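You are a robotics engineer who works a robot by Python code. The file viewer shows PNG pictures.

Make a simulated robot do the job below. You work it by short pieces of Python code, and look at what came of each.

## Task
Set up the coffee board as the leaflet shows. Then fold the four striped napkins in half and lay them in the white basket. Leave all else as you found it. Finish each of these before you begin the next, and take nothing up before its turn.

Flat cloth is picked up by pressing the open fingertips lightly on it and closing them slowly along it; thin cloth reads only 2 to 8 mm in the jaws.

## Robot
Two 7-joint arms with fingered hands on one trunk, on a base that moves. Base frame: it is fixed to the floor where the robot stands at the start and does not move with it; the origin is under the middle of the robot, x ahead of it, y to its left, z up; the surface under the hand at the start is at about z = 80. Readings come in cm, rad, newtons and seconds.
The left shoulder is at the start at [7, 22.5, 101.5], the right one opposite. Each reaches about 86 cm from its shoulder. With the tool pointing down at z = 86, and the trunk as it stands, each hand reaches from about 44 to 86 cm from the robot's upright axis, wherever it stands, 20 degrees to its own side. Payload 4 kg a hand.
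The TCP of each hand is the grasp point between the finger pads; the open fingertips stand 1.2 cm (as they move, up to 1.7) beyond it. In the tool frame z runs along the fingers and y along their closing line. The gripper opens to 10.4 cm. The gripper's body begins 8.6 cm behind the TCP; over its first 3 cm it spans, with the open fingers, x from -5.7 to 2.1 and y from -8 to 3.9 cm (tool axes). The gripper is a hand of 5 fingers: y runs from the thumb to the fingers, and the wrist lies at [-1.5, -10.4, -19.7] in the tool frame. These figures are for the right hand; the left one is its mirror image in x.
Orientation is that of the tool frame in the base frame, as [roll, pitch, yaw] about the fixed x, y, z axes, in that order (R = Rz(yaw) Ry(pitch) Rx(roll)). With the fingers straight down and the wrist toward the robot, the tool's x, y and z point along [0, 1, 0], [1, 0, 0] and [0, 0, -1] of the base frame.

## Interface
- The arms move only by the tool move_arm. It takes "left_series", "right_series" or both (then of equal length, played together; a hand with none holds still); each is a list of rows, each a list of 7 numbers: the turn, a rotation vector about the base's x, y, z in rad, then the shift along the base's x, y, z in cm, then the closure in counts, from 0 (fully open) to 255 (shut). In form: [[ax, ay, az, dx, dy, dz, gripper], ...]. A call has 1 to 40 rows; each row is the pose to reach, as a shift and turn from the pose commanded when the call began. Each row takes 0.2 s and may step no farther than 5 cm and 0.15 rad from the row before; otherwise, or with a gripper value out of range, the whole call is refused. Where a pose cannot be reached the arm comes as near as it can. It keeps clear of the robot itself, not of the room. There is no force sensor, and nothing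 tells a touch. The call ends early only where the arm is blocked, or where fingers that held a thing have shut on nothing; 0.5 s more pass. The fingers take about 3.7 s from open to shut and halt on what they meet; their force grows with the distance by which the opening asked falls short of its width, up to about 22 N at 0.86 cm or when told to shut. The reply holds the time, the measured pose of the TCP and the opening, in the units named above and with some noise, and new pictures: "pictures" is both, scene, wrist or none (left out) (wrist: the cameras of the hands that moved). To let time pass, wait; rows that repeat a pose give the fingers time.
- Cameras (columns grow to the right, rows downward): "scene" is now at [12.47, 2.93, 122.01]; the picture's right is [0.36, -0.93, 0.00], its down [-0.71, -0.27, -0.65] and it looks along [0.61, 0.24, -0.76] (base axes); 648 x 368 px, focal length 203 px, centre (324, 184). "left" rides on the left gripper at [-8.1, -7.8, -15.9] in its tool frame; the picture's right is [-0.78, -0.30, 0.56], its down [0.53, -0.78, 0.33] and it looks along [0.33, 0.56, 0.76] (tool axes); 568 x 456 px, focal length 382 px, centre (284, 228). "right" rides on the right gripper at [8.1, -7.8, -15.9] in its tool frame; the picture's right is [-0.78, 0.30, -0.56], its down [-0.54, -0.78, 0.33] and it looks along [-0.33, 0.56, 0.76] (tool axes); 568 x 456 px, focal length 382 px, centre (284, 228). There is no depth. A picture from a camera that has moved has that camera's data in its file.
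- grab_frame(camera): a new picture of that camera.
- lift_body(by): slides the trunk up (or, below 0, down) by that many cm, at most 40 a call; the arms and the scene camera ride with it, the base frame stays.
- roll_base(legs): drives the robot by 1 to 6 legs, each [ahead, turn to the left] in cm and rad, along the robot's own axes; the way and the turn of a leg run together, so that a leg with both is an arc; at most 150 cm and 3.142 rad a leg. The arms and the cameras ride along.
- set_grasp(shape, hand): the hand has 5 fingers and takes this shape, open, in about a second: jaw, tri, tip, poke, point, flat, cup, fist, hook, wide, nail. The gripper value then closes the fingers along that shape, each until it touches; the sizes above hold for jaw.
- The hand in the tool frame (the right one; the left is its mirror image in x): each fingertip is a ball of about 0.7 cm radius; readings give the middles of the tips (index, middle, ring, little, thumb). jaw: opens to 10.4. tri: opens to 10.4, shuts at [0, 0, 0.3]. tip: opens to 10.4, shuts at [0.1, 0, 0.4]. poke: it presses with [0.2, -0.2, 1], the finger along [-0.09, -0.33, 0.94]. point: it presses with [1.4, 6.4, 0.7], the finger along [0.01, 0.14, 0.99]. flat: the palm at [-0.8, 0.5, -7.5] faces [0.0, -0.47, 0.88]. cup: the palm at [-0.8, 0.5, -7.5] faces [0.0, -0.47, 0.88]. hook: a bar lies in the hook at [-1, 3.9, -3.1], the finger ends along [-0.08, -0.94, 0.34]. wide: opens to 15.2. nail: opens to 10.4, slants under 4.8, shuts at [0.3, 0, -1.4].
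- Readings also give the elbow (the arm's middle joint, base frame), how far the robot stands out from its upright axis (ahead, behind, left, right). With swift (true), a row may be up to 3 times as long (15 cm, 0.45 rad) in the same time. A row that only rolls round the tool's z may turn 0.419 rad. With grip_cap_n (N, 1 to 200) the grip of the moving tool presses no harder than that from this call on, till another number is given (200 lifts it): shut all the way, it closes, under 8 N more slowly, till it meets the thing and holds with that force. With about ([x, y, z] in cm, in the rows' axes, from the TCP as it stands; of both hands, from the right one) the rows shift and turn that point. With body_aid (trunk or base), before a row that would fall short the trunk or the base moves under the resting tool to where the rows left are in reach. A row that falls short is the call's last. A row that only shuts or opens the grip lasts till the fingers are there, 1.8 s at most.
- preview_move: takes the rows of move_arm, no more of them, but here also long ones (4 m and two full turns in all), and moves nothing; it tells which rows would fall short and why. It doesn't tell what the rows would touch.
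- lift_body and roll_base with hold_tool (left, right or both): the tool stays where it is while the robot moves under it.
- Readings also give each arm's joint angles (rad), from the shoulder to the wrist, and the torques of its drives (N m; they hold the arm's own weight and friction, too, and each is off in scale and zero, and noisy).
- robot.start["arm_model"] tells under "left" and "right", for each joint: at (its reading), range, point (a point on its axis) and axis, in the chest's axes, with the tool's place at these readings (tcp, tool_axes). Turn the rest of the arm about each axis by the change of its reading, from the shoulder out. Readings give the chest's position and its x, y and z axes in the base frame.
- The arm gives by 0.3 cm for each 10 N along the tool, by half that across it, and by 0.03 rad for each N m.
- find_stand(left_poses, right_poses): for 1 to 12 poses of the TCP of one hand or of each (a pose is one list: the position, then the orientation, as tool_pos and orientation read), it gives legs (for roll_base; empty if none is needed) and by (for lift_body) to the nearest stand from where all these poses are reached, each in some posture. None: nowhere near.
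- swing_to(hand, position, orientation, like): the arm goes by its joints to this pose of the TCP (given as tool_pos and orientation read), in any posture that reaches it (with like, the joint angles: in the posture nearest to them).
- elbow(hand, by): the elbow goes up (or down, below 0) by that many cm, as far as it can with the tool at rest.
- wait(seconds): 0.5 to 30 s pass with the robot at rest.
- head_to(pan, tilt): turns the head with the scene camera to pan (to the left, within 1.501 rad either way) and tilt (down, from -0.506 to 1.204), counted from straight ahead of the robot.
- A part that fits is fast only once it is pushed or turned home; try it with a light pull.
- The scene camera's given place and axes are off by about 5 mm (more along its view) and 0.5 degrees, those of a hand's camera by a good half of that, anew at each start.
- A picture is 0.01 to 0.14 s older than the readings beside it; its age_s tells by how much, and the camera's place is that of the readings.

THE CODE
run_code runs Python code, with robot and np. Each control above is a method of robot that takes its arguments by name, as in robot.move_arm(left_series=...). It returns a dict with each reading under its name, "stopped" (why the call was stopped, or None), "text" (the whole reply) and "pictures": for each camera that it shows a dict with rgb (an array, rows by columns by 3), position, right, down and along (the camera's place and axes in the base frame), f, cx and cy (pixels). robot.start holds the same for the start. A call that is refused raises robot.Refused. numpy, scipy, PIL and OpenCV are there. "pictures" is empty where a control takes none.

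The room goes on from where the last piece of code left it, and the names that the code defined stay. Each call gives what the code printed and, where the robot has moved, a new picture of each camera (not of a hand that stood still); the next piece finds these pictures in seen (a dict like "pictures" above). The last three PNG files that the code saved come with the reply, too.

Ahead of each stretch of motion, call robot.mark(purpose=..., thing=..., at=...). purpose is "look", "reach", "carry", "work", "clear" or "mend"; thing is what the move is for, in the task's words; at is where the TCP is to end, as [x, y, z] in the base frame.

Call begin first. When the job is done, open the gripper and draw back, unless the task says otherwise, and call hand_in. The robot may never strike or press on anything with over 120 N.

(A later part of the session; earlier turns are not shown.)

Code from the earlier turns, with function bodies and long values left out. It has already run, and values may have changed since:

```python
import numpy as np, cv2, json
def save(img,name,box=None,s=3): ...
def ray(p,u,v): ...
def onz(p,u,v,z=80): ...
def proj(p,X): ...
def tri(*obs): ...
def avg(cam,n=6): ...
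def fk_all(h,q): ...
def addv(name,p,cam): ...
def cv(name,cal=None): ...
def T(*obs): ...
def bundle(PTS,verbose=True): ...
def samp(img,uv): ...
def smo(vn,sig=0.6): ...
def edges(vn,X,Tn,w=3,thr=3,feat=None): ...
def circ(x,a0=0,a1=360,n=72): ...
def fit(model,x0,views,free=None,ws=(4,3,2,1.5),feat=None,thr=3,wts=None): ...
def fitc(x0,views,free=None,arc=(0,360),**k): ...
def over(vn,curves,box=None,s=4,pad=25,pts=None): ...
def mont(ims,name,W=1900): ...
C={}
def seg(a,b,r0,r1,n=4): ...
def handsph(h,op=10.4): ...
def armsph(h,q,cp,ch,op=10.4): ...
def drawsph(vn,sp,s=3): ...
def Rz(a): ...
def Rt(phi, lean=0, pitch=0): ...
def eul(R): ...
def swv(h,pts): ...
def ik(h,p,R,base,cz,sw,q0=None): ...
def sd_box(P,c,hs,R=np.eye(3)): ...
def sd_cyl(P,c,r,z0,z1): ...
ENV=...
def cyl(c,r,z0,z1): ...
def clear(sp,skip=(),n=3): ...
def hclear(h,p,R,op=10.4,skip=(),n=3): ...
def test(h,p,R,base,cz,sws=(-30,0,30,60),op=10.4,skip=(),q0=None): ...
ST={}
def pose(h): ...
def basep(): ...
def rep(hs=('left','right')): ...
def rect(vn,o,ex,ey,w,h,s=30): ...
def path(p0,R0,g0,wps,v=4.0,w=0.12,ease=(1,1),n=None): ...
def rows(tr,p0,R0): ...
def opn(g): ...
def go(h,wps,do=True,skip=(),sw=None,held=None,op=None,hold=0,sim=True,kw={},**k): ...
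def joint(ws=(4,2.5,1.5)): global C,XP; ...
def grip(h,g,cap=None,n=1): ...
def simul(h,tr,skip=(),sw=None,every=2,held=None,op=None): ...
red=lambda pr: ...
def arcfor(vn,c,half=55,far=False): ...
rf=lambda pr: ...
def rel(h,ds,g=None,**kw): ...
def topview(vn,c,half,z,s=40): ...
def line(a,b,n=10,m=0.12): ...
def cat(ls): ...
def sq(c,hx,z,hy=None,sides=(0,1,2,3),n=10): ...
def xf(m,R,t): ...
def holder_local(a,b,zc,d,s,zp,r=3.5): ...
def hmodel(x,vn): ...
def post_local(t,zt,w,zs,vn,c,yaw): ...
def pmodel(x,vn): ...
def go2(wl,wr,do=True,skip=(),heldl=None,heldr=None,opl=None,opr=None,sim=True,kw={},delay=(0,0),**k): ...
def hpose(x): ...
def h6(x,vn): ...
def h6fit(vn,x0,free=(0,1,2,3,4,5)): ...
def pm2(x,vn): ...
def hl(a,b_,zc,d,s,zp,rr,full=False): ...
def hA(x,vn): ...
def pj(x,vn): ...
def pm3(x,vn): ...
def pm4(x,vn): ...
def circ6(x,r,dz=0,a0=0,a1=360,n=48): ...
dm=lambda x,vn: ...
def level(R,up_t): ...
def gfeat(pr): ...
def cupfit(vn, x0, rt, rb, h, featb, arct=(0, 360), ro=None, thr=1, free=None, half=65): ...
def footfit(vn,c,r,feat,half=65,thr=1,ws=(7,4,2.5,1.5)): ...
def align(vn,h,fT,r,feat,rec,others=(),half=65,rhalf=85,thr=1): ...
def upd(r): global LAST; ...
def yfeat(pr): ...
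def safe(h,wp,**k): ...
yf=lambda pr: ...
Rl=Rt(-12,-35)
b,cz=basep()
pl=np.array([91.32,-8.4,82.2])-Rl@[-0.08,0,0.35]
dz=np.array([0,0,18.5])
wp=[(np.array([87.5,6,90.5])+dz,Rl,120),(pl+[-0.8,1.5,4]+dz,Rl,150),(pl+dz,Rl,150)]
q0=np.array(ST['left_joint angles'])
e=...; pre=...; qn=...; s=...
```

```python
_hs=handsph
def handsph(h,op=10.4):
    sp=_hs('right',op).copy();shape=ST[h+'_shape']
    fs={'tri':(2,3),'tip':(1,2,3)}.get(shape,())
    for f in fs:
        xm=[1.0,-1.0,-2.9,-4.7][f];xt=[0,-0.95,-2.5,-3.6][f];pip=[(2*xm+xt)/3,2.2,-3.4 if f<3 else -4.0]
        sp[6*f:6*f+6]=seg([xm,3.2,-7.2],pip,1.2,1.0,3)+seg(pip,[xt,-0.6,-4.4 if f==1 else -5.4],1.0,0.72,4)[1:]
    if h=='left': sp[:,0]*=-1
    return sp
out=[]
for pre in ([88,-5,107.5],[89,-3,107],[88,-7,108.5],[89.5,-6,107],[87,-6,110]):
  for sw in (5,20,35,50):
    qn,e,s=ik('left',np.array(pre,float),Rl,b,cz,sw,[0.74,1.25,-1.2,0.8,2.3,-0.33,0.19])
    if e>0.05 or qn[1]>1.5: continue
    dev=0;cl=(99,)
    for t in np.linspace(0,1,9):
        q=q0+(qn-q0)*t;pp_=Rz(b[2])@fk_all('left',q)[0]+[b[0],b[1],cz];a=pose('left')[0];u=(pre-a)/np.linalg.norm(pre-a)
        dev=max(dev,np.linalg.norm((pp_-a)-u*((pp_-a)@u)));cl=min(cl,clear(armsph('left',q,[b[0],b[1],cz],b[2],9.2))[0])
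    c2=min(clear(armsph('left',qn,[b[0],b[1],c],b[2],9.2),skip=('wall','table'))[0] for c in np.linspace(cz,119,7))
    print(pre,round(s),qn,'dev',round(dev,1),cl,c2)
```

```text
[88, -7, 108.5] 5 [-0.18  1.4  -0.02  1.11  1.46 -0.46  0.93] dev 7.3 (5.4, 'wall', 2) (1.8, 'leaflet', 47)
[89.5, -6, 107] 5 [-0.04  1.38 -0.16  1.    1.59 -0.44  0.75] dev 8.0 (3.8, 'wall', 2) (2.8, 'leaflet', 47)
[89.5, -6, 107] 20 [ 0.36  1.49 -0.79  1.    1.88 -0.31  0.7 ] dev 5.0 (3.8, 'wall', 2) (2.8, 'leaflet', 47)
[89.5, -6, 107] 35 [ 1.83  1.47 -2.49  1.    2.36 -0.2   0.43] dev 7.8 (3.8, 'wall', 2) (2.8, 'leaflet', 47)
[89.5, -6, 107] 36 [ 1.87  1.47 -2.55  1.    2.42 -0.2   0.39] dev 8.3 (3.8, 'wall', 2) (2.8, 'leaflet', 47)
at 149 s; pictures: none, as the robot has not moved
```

```python
pre=np.array([89.8,-6,107.3])
qn,e,s=ik('left',pre,Rl,b,cz,13,[0.2,1.43,-0.5,1.0,1.7,-0.38,0.72]);print(qn,e,s)
upd(robot.swing_to(hand='left',position=pre.tolist(),orientation=eul(Rl),like=qn.tolist()));rep(['left'])
q=ST['left_joint angles']
print([clear(armsph('left',q,[b[0],b[1],c],b[2],9.2),skip=('wall',))[0] for c in np.linspace(cz,119,7)])
pl=np.array([91.33,-8.42,82.2])-Rl@[-0.08,0,0.35]
wp=[(pl+[-0.3,0.5,3]+dz,Rl,150),(pl+dz,Rl,150)]
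print(robot.preview_move(left_series=rows(path(*pose('left'),0,wp,v=2),*pose('left')))['text'])
addv('l33',avg('left',6),'left')
```

```text
[ 0.12  1.44 -0.44  0.99  1.76 -0.38  0.71] 4.053063784439549e-14 13.000000000000018
t 154.0 stopped None base [ 4.56 25.76 -1.36] cz 137.54
left [ 89.8   -6.02 107.33] phi -12.1 z [-0.12 -0.56 -0.82] w 9.2 q [ 0.11  1.44 -0.43  0.99  1.75 -0.39  0.71] elb [60.4, 28.1, 132.6] sw 13
   tq [6.91, 19.05, 6.34, -0.57, -0.14, 0.85, 0.08] [(3.5, 'wall', 2), (7.2, 'leaflet', 30), (9.3, 'strut', 30)]
[(7.1, 'leaflet', 30), (7.3, 'leaflet', 30), (6.4, 'strut', 30), (6.1, 'leaflet', 45), (4.8, 'leaflet', 45), (4.0, 'leaflet', 46), (3.2, 'leaflet', 47)]
every row is in reach
left fingertips at the last pose, as now bent (base frame): [[97.0, -9.4, 100.8], [91.7, -4.7, 104.2], [91.8, -2.9, 104.0], [91.9, -1.6, 103.9], [85.5, -7.0, 100.8]]
at 154 s; pictures: scene, left
```

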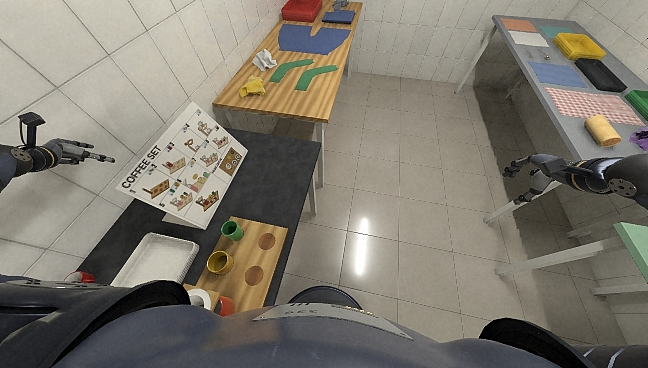

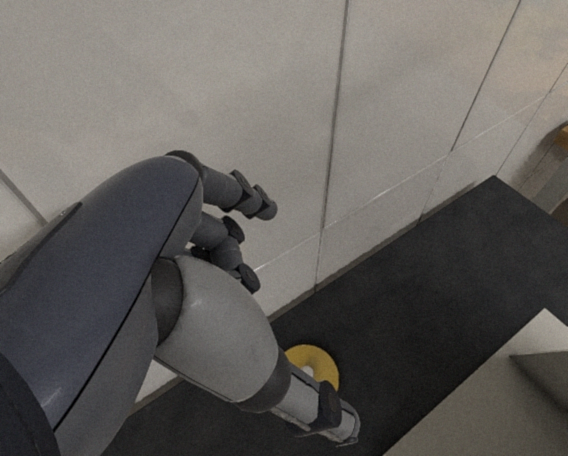

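```python
upd(robot.head_to(pan=1.0,tilt=0.8))
upd(robot.lift_body(by=-18.5));rep(['left'])
safe('left',[(pl+[-0.2,0.4,2.6],Rl,150)],v=1.2,skip=('lid','table'),hold=1)
print(ST['left_fingertips'])
addv('l34',avg('left',6),'left');addv('s11',avg('scene',4),'scene')
lo=fit(lambda x,vn:circ(x,*arcfor(vn,x,100,True),30),C['lid'],['l34'],free=[0,1],ws=(4,2,1.2));print(lo)
kn=fitc([91.3,-8.4,82.85,0.78],['l34'],free=[0,1],ws=(4,2,1.2));print(kn)
mont([over('l34',[circ(C['lid'],n=36)[0],circ([91.32,-8.4,82.85,0.78],n=12)[0]],s=6,pad=50)],'m.png')
```

```text
t 160.5 stopped None base [ 4.54 25.78 -1.36] cz 118.97
left [89.79 -6.03 88.95] phi -12.0 z [-0.12 -0.56 -0.82] w 9.2 q [ 0.1   1.44 -0.41  0.99  1.75 -0.39  0.72] elb [60.4, 28.2, 114.1] sw 12
   tq [6.09, 18.38, 6.38, -0.46, -0.11, 0.97, 0.08] [(3.3, 'leaflet', 47), (3.5, 'wall', 2), (6.3, 'strut', 30)]
sim left rows 7 ikerr 0.0 q [ 0.58  1.31 -0.91  0.75  1.99 -0.37  0.44] sw 12 [(2.9, 'wall', 18, 4), (3.3, 'leaflet', 47, 0), (4.5, 'strut', 47, 6)]
NOTE ["left joints allow a turn about the tool's z of: [0.0, -0.873]"]
off [-0.04  0.01 -0.09] [ 0.15  0.19 -0.11]
t 162.5 stopped None base [ 4.55 25.77 -1.36] cz 118.98
left [91.15 -7.75 84.95] phi -12.1 z [-0.12 -0.56 -0.82] w 4.14 q [ 0.36  1.23 -0.41  0.75  1.64 -0.48  0.51] elb [59.3, 24.3, 108.5] sw -5
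   tq [7.25, 17.86, 5.04, 1.39, 0.03, 0.94, 0.06] [(2.9, 'wall', 18), (3.0, 'lid', 30), (4.2, 'leaflet', 53)]
[[0.03, 2.64, 0.41], [0.92, -0.34, -4.83], [2.49, -0.67, -5.57], [3.7, -0.81, -6.23], [0.05, -2.98, 0.33]]
(array([91.25, -8.44, 81.08,  3.58]), 0.15, 25)
(array([91.19, -8.4 , 82.85,  0.78]), 0.12, 48)
at 162 s; pictures: scene, right, left, m.png
```

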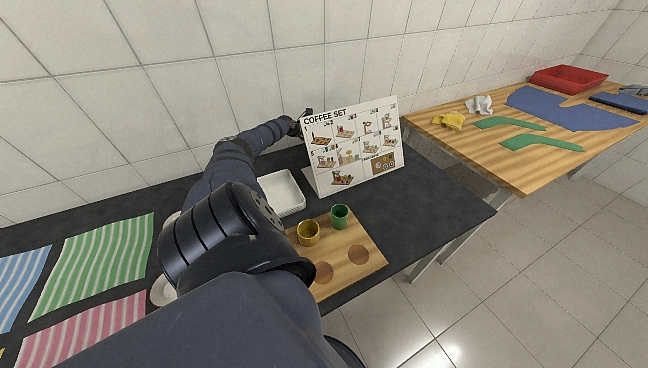

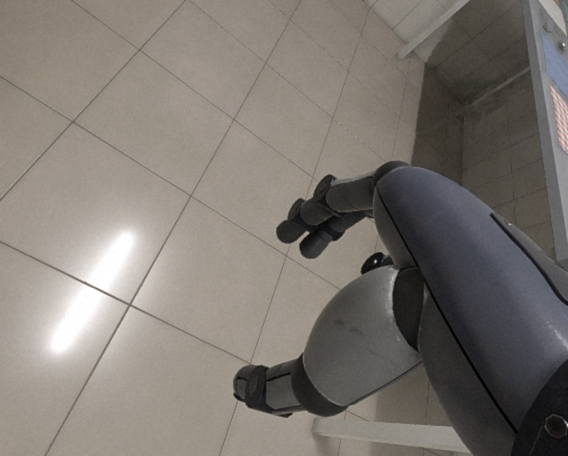

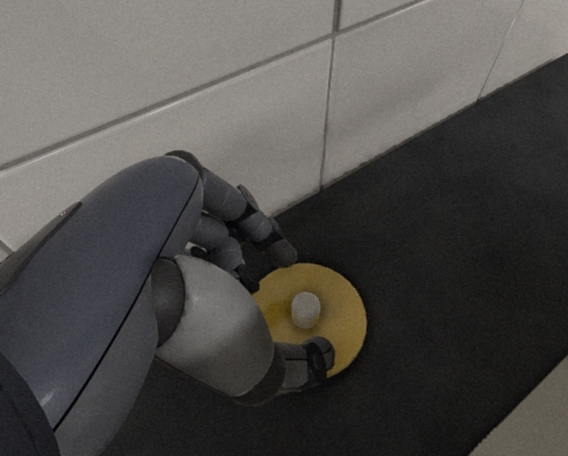

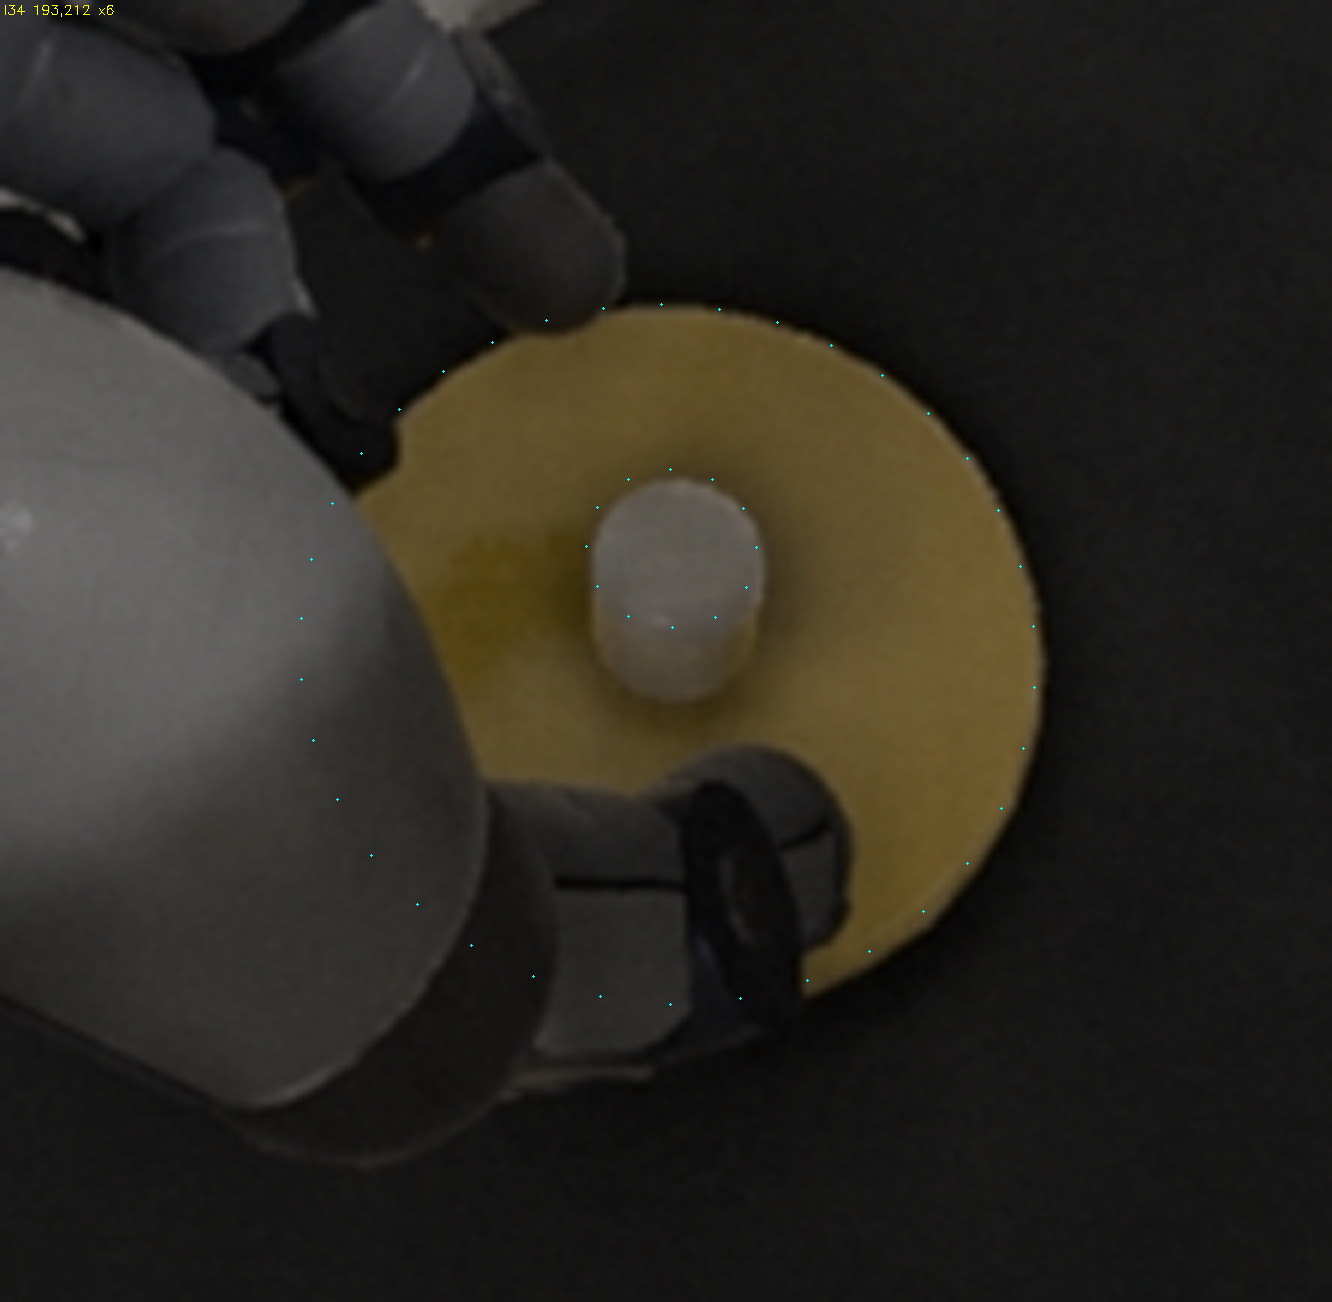

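```python
pl=np.array([91.24,-8.42,82.15])-Rl@[0.0,-0.1,0.37]
safe('left',[(pl,Rl,150)],v=1.2,skip=('lid','table'))
grip('left',255,cap=9)
addv('l35',avg('left',6),'left');pl0,Rl0=pose('left')
lm=lambda x,vn:cat([circ6(x,3.6,0,-200,10,40),circ6(x,0.78,1.77,-200,0,8)])
l35=fit(lm,[91.24,-8.42,81.08,0,0],['l35'],free=[0,1],ws=(5,3,1.5));print(l35)
mont([over('l35',[lm(l35[0],0)[0]],s=6,pad=50)],'m.png')
```

```text
sim left rows 4 ikerr 0.0 q [ 0.47  1.16 -0.53  0.62  1.76 -0.45  0.36] sw -5 [(2.7, 'wall', 18, 2), (3.8, 'strut', 47, 2), (4.2, 'leaflet', 53, 0)]
NOTE ["left joints allow a turn about the tool's z of: [0.0, -0.873]"]
off [ 0.06  0.01 -0.01] [-0.07 -0.3  -0.09]
t 163.8 stopped None base [ 4.55 25.78 -1.36] cz 118.98
left [91.44 -8.22 82.44] phi -12.1 z [-0.12 -0.56 -0.82] w 4.32 q [ 0.43  1.13 -0.38  0.62  1.65 -0.48  0.36] elb [58.6, 22.1, 106.5] sw -12
   tq [8.81, 15.73, 4.76, 1.79, 0.1, 0.74, -0.01] [(0.5, 'lid', 30), (1.7, 'table', 30), (2.7, 'wall', 18)]
NOTE ["left joints allow a turn about the tool's z of: [0.0, -0.873]"]
grip 255 w 1.24 [[0.0, 1.32, 0.38], [0.82, -0.25, -5.15], [2.52, -0.67, -6.02], [3.64, -0.7, -6.6], [-0.02, -1.3, 0.33]] [91.43, -8.23, 82.4] t 165.9 None
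(array([91.35, -8.43, 81.08,  0.  ,  0.  ]), 0.12, 42)
at 166 s; pictures: scene, left, m.png
```

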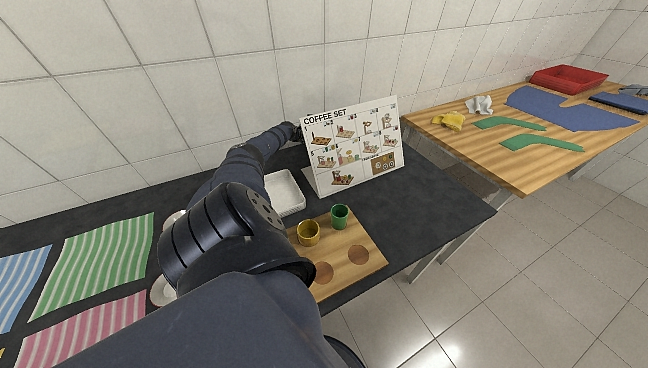

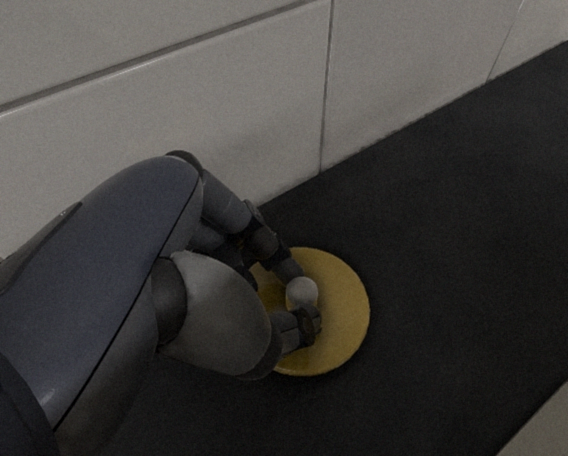

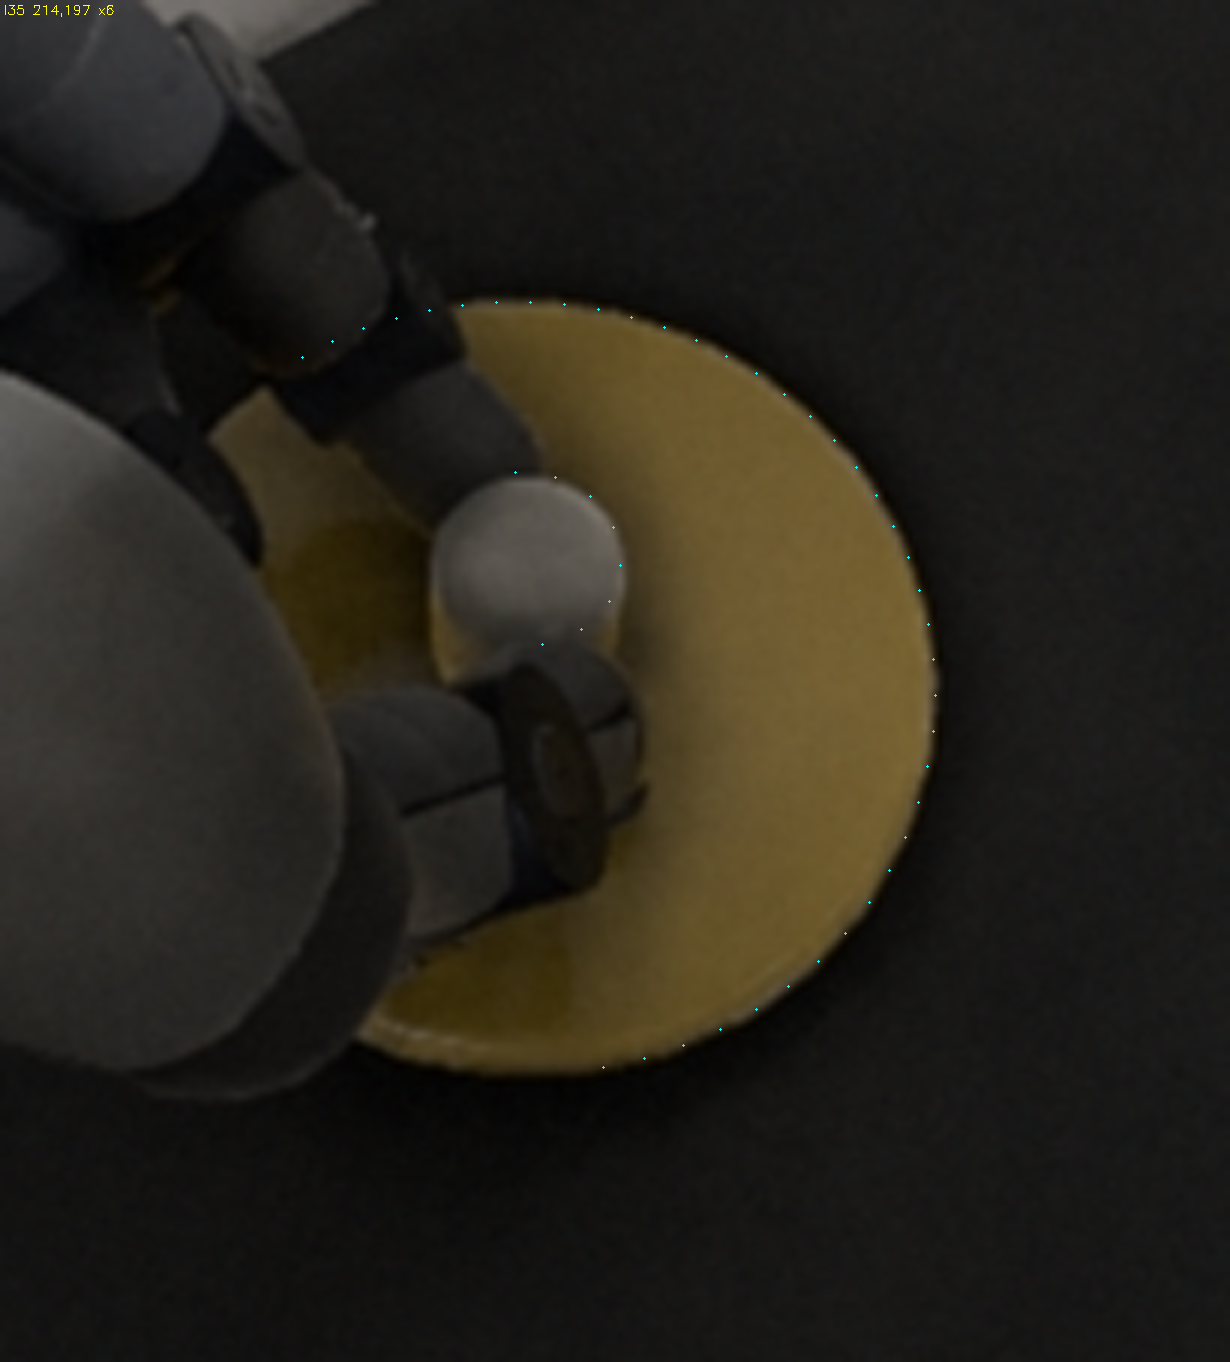

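```python
robot.mark(purpose='carry',thing='yellow lid',at=[45.9,10.7,88.1])
b,cz=basep();q=ST['left_joint angles']
print([clear(armsph('left',q,[b[0],b[1],c],b[2],1.3),skip=('wall','lid','table'))[0] for c in np.linspace(cz,cz+20,6)])
upd(robot.lift_body(by=20));rep(['left']);ENV.pop('lid')
addv('l36',avg('left',6),'left');p,R=pose('left')
l36=fit(lm,l35[0]+np.r_[p-pl0,0,0],['l36'],free=[0,1,3,4],ws=(5,3,1.5));print(l36,np.degrees(l36[0][3:]),l35[0][:3]-pl0,l36[0][:3]-p)
lT=Rl0.T@(l35[0][:3]-pl0);lUp=Rl0.T@[0,0,1]
heldL=np.array([list(lT+Rl0.T@[2.8*np.cos(a),2.8*np.sin(a),-0.4])+[0.8] for a in np.arange(6)*1.047])
Rq=Rt(-85,-35);pq=np.r_[45.92,10.59,86.25+1.03+1.2]-Rq@lT
wp=[([87,7,102],Rt(-22,-35),None),([68,14,99],Rt(-55,-35),None),([56,12,96],Rt(-78,-35),None)]
for sw in (None,-35): go('left',wp+[(pq+[0.5,0,3],Rq,None),(pq-[0,0,2],Rq,None)],do=False,held=heldL,op=1.3,v=3.6,sw=sw,skip=('yellowB',))
```

```text
[(3.7, 'strut', 47), (3.1, 'leaflet', 53), (2.8, 'leaflet', 52), (4.2, 'leaflet', 52), (6.9, 'leaflet', 52), (9.4, 'leaflet', 45)]
t 169.1 stopped None base [ 4.57 25.73 -1.36] cz 139.08
left [ 91.45  -8.24 102.31] phi -12.0 z [-0.12 -0.56 -0.82] w 1.27 q [ 0.44  1.13 -0.39  0.61  1.66 -0.48  0.35] elb [58.5, 22.0, 126.5] sw -12
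   tq [8.91, 17.2, 4.68, 1.71, 0.01, 0.81, 0.04] [(2.7, 'wall', 18), (9.3, 'leaflet', 45), (11.1, 'strut', 28)]
(array([ 91.37,  -8.44, 100.99,  -0.01,   0.01]), 0.12, 44) [-0.37  0.68] [-0.08 -0.2  -1.32] [-0.08 -0.2  -1.32]
sim left rows 20 ikerr 0.0 q [-0.74  0.53  0.44  1.64  1.73 -0.98 -0.79] sw -12 [(2.5, 'wall', 18, 0), (3.3, 'greenB', 2, 19), (3.8, 'board', 69, 19), (4.6, 'holder', 47, 19)]
every row is in reach
sim left rows 20 ikerr 0.0 q [-0.58  0.29  0.66  1.64  1.45 -1.29 -0.78] sw -35 [(2.5, 'wall', 18, 0), (3.3, 'greenB', 2, 19), (3.5, 'holder', 57, 19), (3.7, 'post', 57, 19)]
every row is in reach
at 169 s; pictures: scene, right, left
```

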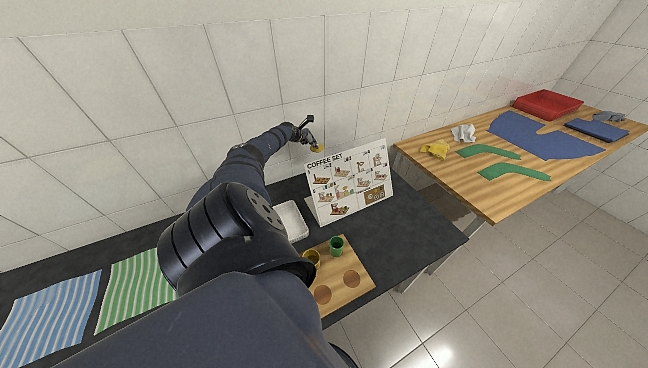

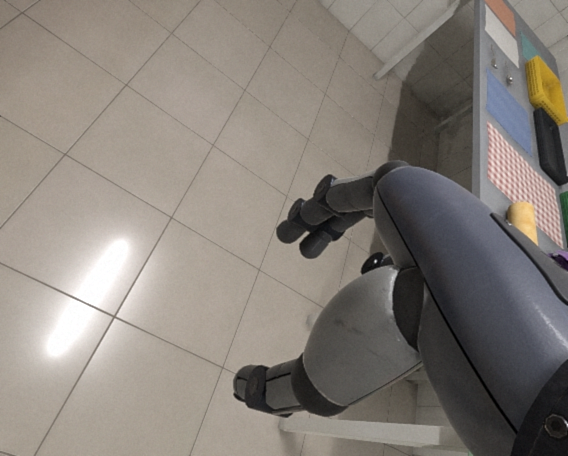

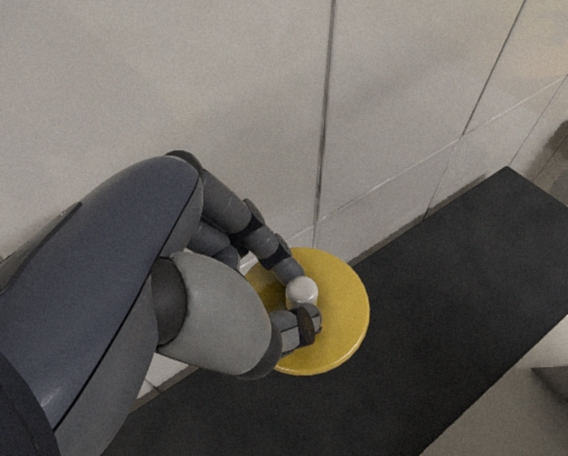

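```python
wp=[([87,8,102.5],Rt(-22,-35),None),([68,15,100],Rt(-55,-35),None),(pq+[5,0.5,5.5],Rq,None)]
safe('left',wp,held=heldL,op=1.3,v=3.6,skip=('yellowB',))
addv('l37',avg('left',6),'left')
print(fitc([45.92,10.59,86.25,3.1],['l37'],free=[0,1],ws=(4,2,1.5),thr=1))
go('left',[(pq+[0.3,0,1.5],Rq,None),(pq-[0,0,2],Rq,None)],do=False,held=heldL,op=1.3,v=2,skip=('yellowB',))
```

```text
sim left rows 18 ikerr 0.0 q [-0.83  0.63  0.63  1.72  1.81 -1.1  -0.68] sw -12 [(2.5, 'wall', 18, 0), (7.4, 'greenB', 74, 17), (8.0, 'leaflet', 74, 8), (8.4, 'holder', 28, 17)]
NOTE ["left joints allow a turn about the tool's z of: [2.443, -3.316]"]
off [-0.06  0.02  0.13] [ 0.11  0.19 -0.04]
t 173.0 stopped None base [ 4.54 25.76 -1.36] cz 139.12
left [51.07 11.09 95.43] phi -85.0 z [-0.57 -0.05 -0.82] w 1.27 q [-0.83  0.63  0.63  1.72  1.81 -1.11 -0.68] elb [44.2, 45.6, 120.4] sw -12
   tq [-2.85, 7.29, 5.43, 4.2, 0.69, 0.11, 0.07] [(8.3, 'holder', 28), (8.5, 'yellowB', 30), (9.5, 'greenB', 5)]
(array([45.92, 10.42, 86.25,  3.1 ]), 0.13, 50)
sim left rows 7 ikerr 0.0 q [-0.74  0.53  0.43  1.63  1.73 -0.98 -0.79] sw -12 [(3.3, 'greenB', 2, 6), (3.8, 'board', 69, 6), (4.6, 'holder', 47, 6), (7.3, 'dripB', 72, 2)]
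every row is in reach
at 173 s; pictures: scene, left
```

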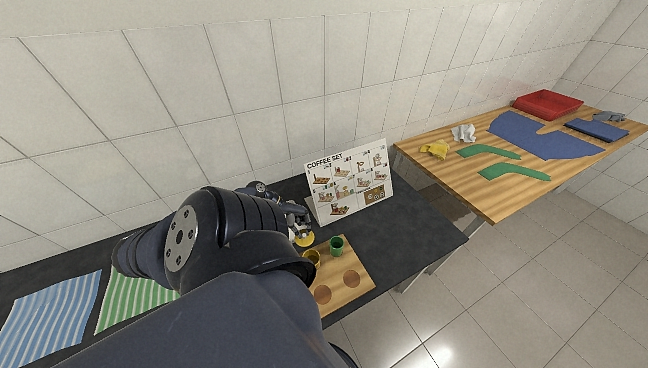

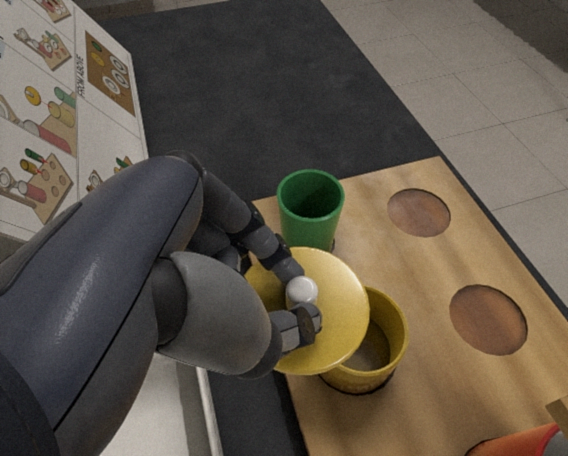

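```python
yj=fitc([45.92,10.5,86.25,3.1],['l37','l31'],ws=(3,2,1.5),thr=1);print(yj)
pq=np.r_[45.89,10.52,86.25+1.03+1.2]-Rq@lT
safe('left',[(pq+[0.3,0,1.5],Rq,None),(pq,Rq,None)],held=heldL,op=1.3,v=2,skip=('yellowB',))
addv('l38',avg('left',6),'left');p,R=pose('left')
lm=lambda x,vn:cat([circ6(x,3.6,0,-260,-60,40),circ6(x,0.78,1.77,-270,-70,8)])
l38=fit(lm,np.r_[p+R@lT,0,0],['l38'],free=[0,1,3,4],ws=(4,2,1.5));print(l38,np.degrees(l38[0][3:]),p+R@lT)
ro=fit(lambda x,vn:circ(x,*arcfor(vn,x,60),30),[45.89,10.52,86.25,3.42],['l38'],free=[0,1],ws=(3,2,1.5),thr=1);print('rim',ro)
rc=fit(lambda x,vn:circ(x,*arcfor(vn,x,70),30),C['rY'],['l38'],free=[0,1],ws=(3,2,1.5),thr=1);print('rec',rc)
print(fitc(C['rS1'],['l38'],free=[0,1])[0]-C['rS1'])
mont([over('l38',[lm(l38[0],0)[0],circ(ro[0],n=36)[0],circ(C['rY'],n=36)[0]],s=6,pad=20)],'m.png')
```

```text
(array([45.93, 10.48, 86.36,  3.07]), 0.22, 89)
sim left rows 6 ikerr 0.0 q [-0.78  0.54  0.47  1.7   1.72 -0.99 -0.73] sw -12 [(4.4, 'greenB', 2, 5), (5.8, 'board', 69, 5), (6.1, 'holder', 25, 4), (7.4, 'dripB', 72, 2)]
NOTE ["left joints allow a turn about the tool's z of: [2.618, -3.142]"]
off [-0.02 -0.05 -0.04] [-0.1  -0.23  0.13]
t 174.6 stopped None base [ 4.55 25.77 -1.36] cz 139.12
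left [46.08 10.45 89.76] phi -84.9 z [-0.57 -0.05 -0.82] w 1.27 q [-0.77  0.53  0.48  1.71  1.71 -1.   -0.73] elb [41.2, 45.1, 117.7] sw -13
   tq [-3.1, 6.37, 4.75, 4.67, 0.66, 0.11, 0.09] [(2.6, 'yellowB', 30), (4.4, 'greenB', 2), (6.1, 'holder', 25)]
(array([45.84, 10.58, 88.44, -0.01, -0.03]), 0.15, 37) [-0.34 -1.45] [45.87 10.47 88.44]
rim (array([45.9 , 10.43, 86.25,  3.42]), 0.22, 25)
rec (array([45.9 , 10.59, 81.76,  3.57]), 0.16, 29)
[0.13 0.03 0.   0.  ]
at 175 s; pictures: scene, left, m.png
```

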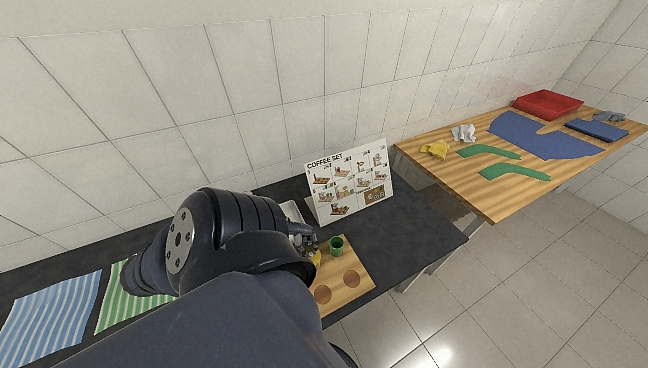

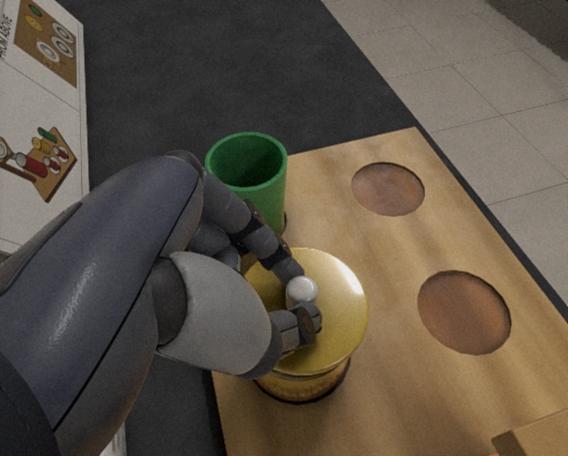

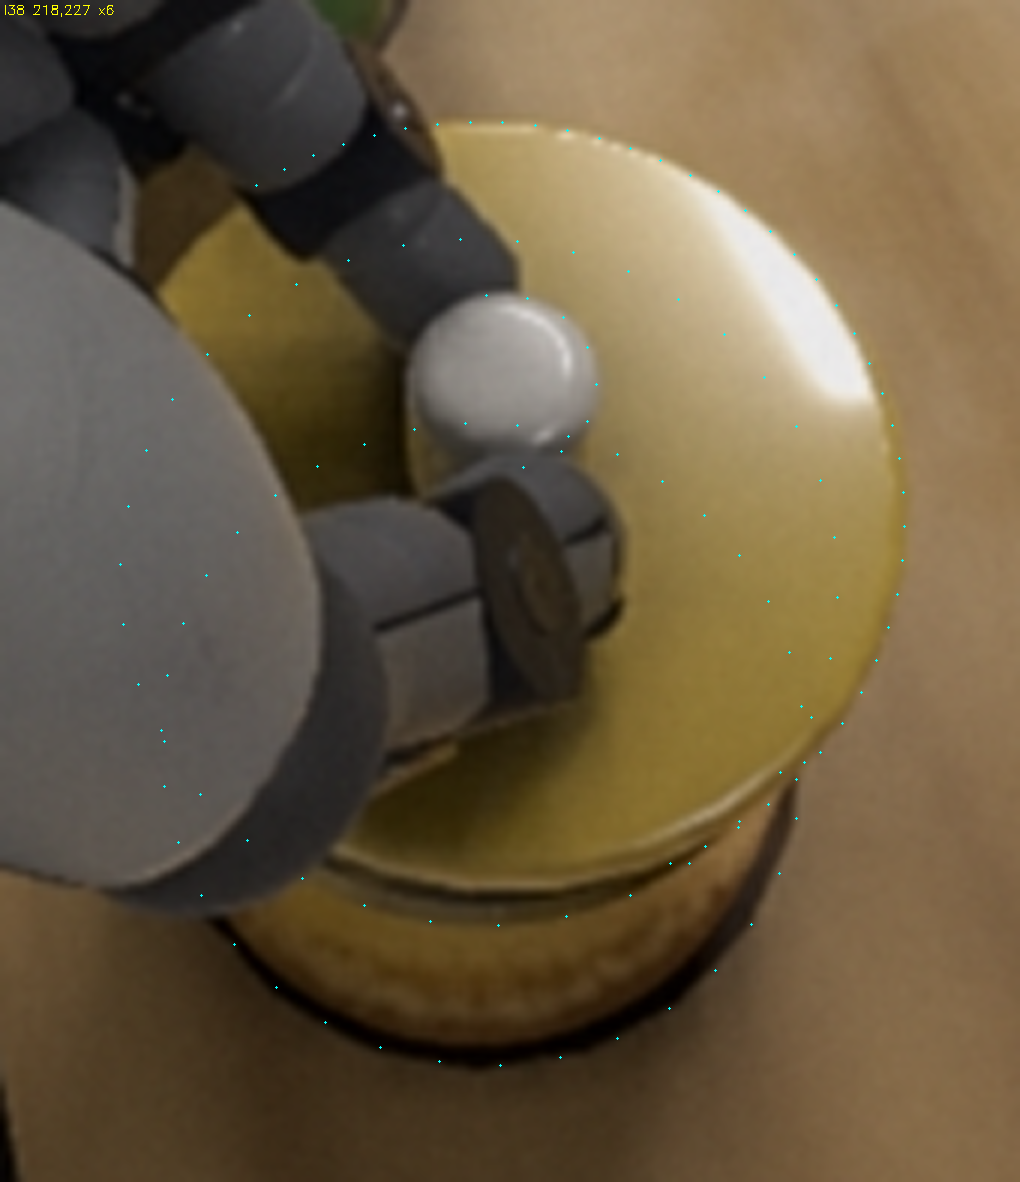

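```python
p0_=pose('left')[0]
rel('left',[(0.08,-0.1,-0.5),(0.08,-0.1,-1.1),(0.08,-0.1,-1.55),(0.08,-0.1,-1.85)])
addv('l39',avg('left',6),'left');p,R=pose('left');print(p-p0_)
l39=fit(lm,np.r_[p+R@lT,0,0],['l39'],free=[0,1,3,4],ws=(4,2,1.5));print(l39,np.degrees(l39[0][3:]),p+R@lT)
mont([over('l39',[circ(C['rY'],n=36)[0]],s=6,pad=35)],'m.png')
```

```text
NOTE ["left joints allow a turn about the tool's z of: [2.443, -3.316]"]
t 175.8 stopped None base [ 4.51 25.77 -1.36] cz 139.13
left [46.2  10.35 88.01] phi -84.9 z [-0.57 -0.05 -0.82] w 1.27 q [-0.73  0.52  0.45  1.64  1.71 -1.   -0.78] elb [41.0, 44.3, 116.8] sw -14
   tq [-3.69, 6.57, 4.34, 4.44, 0.32, 0.08, -0.05] [(0.8, 'yellowB', 30), (3.2, 'greenB', 2), (4.8, 'holder', 47)]
[ 0.12 -0.1  -1.75]
(array([45.96, 10.38, 86.69,  0.01,  0.02]), 0.1, 40) [0.36 1.12] [45.99 10.37 86.69]
at 176 s; pictures: scene, left, m.png
```

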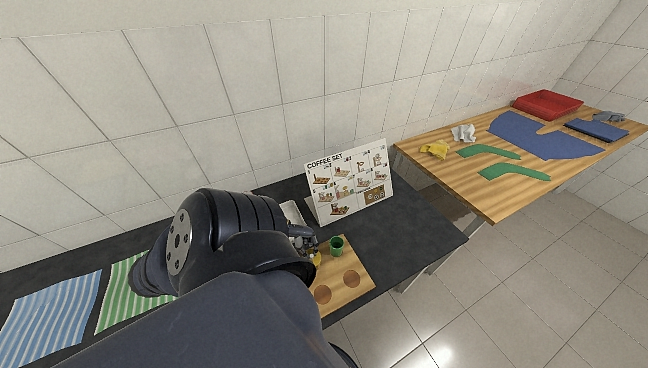

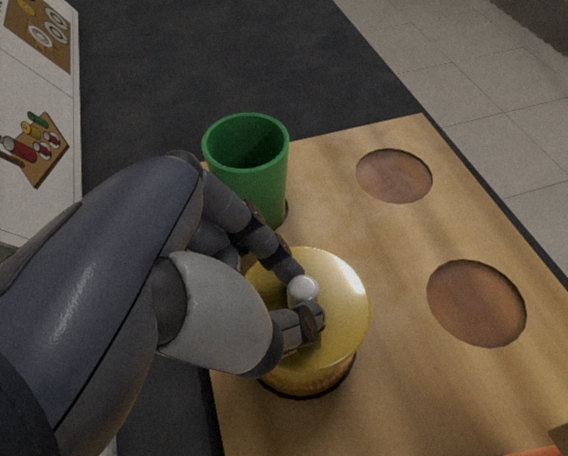

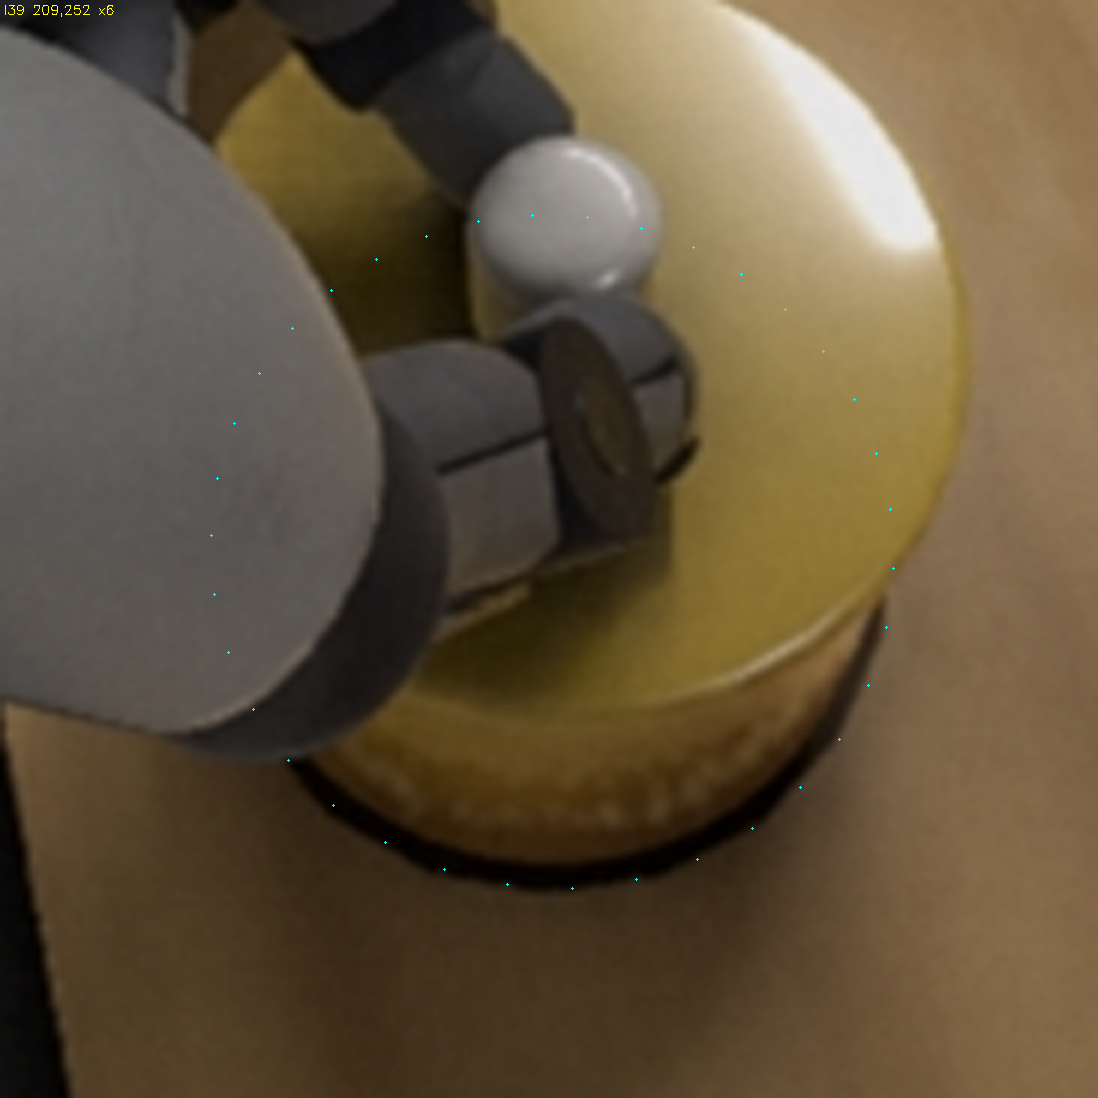

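```python
robot.mark(purpose='clear',thing='yellow lid',at=[50,-2,110])
grip('left',165)
addv('l40',avg('left',4),'left')
l40=fit(lm,l39[0],['l40'],free=[0,1,3,4],ws=(4,2,1.5));print(l40,np.degrees(l40[0][3:]))
p,R=pose('left')
safe('left',[(p+[1.2,0.2,4.5],R,165),([50,4,103],Rt(-80,-18),120),([49,-3,111],Rt(-78,0),100)],v=3.8,skip=('yellowB',))
ENV['yellowB']=cyl(C['rY'],3.7,81,88.5)
ims=[]
for vn,c in [('r3',C['cup2']),('l15',C['cup2']),('l1',C['cup2']),('s3',[28,48.7,85]),('s7',[28,48.7,85]),('s0',[28,48.7,85]),('sB',[28,48.7,85])]:
    im=topview(vn,c,7,84,s=32);cv2.putText(im,vn,(3,14),0,0.5,(255,255,0),1);ims.append(im)
mont(ims,'m.png')
```

```text
NOTE ["left joints allow a turn about the tool's z of: [2.443, -3.316]"]
grip 165 w 3.61 [[0.04, 2.48, 0.38], [0.79, -0.4, -4.78], [2.5, -0.72, -5.6], [3.62, -0.81, -6.32], [-0.1, -2.74, 0.32]] [46.23, 10.38, 88.02] t 177.5 None
(array([45.97, 10.35, 86.69,  0.01,  0.03]), 0.1, 39) [0.52 1.43]
sim left rows 10 ikerr 0.0 q [-0.72  1.11  0.58  2.39  0.87 -1.13  0.57] sw -14 [(3.8, 'greenB', 3, 0), (6.1, 'basket', 20, 0), (6.1, 'holder', 47, 0), (8.5, 'dripB', 28, 2)]
NOTE ["left joints allow a turn about the tool's z of: [3.84, -1.047]"]
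off [-0.03  0.02 -0.2 ] [0.07 0.13 0.2 ]
t 180.6 stopped None base [ 4.54 25.77 -1.36] cz 139.09
left [ 48.97  -2.98 110.8 ] phi -77.8 z [-0.  0. -1.] w 6.51 q [-0.62  1.03  0.53  2.39  0.86 -1.21  0.5 ] elb [54.5, 37.4, 124.9] sw -19
   tq [2.7, 8.12, 5.51, 2.65, -0.47, 0.77, 0.07] [(18.2, 'strut', 20), (20.2, 'holder', 30), (20.8, 'greenB', 30)]
at 181 s; pictures: scene, left, m.png
```

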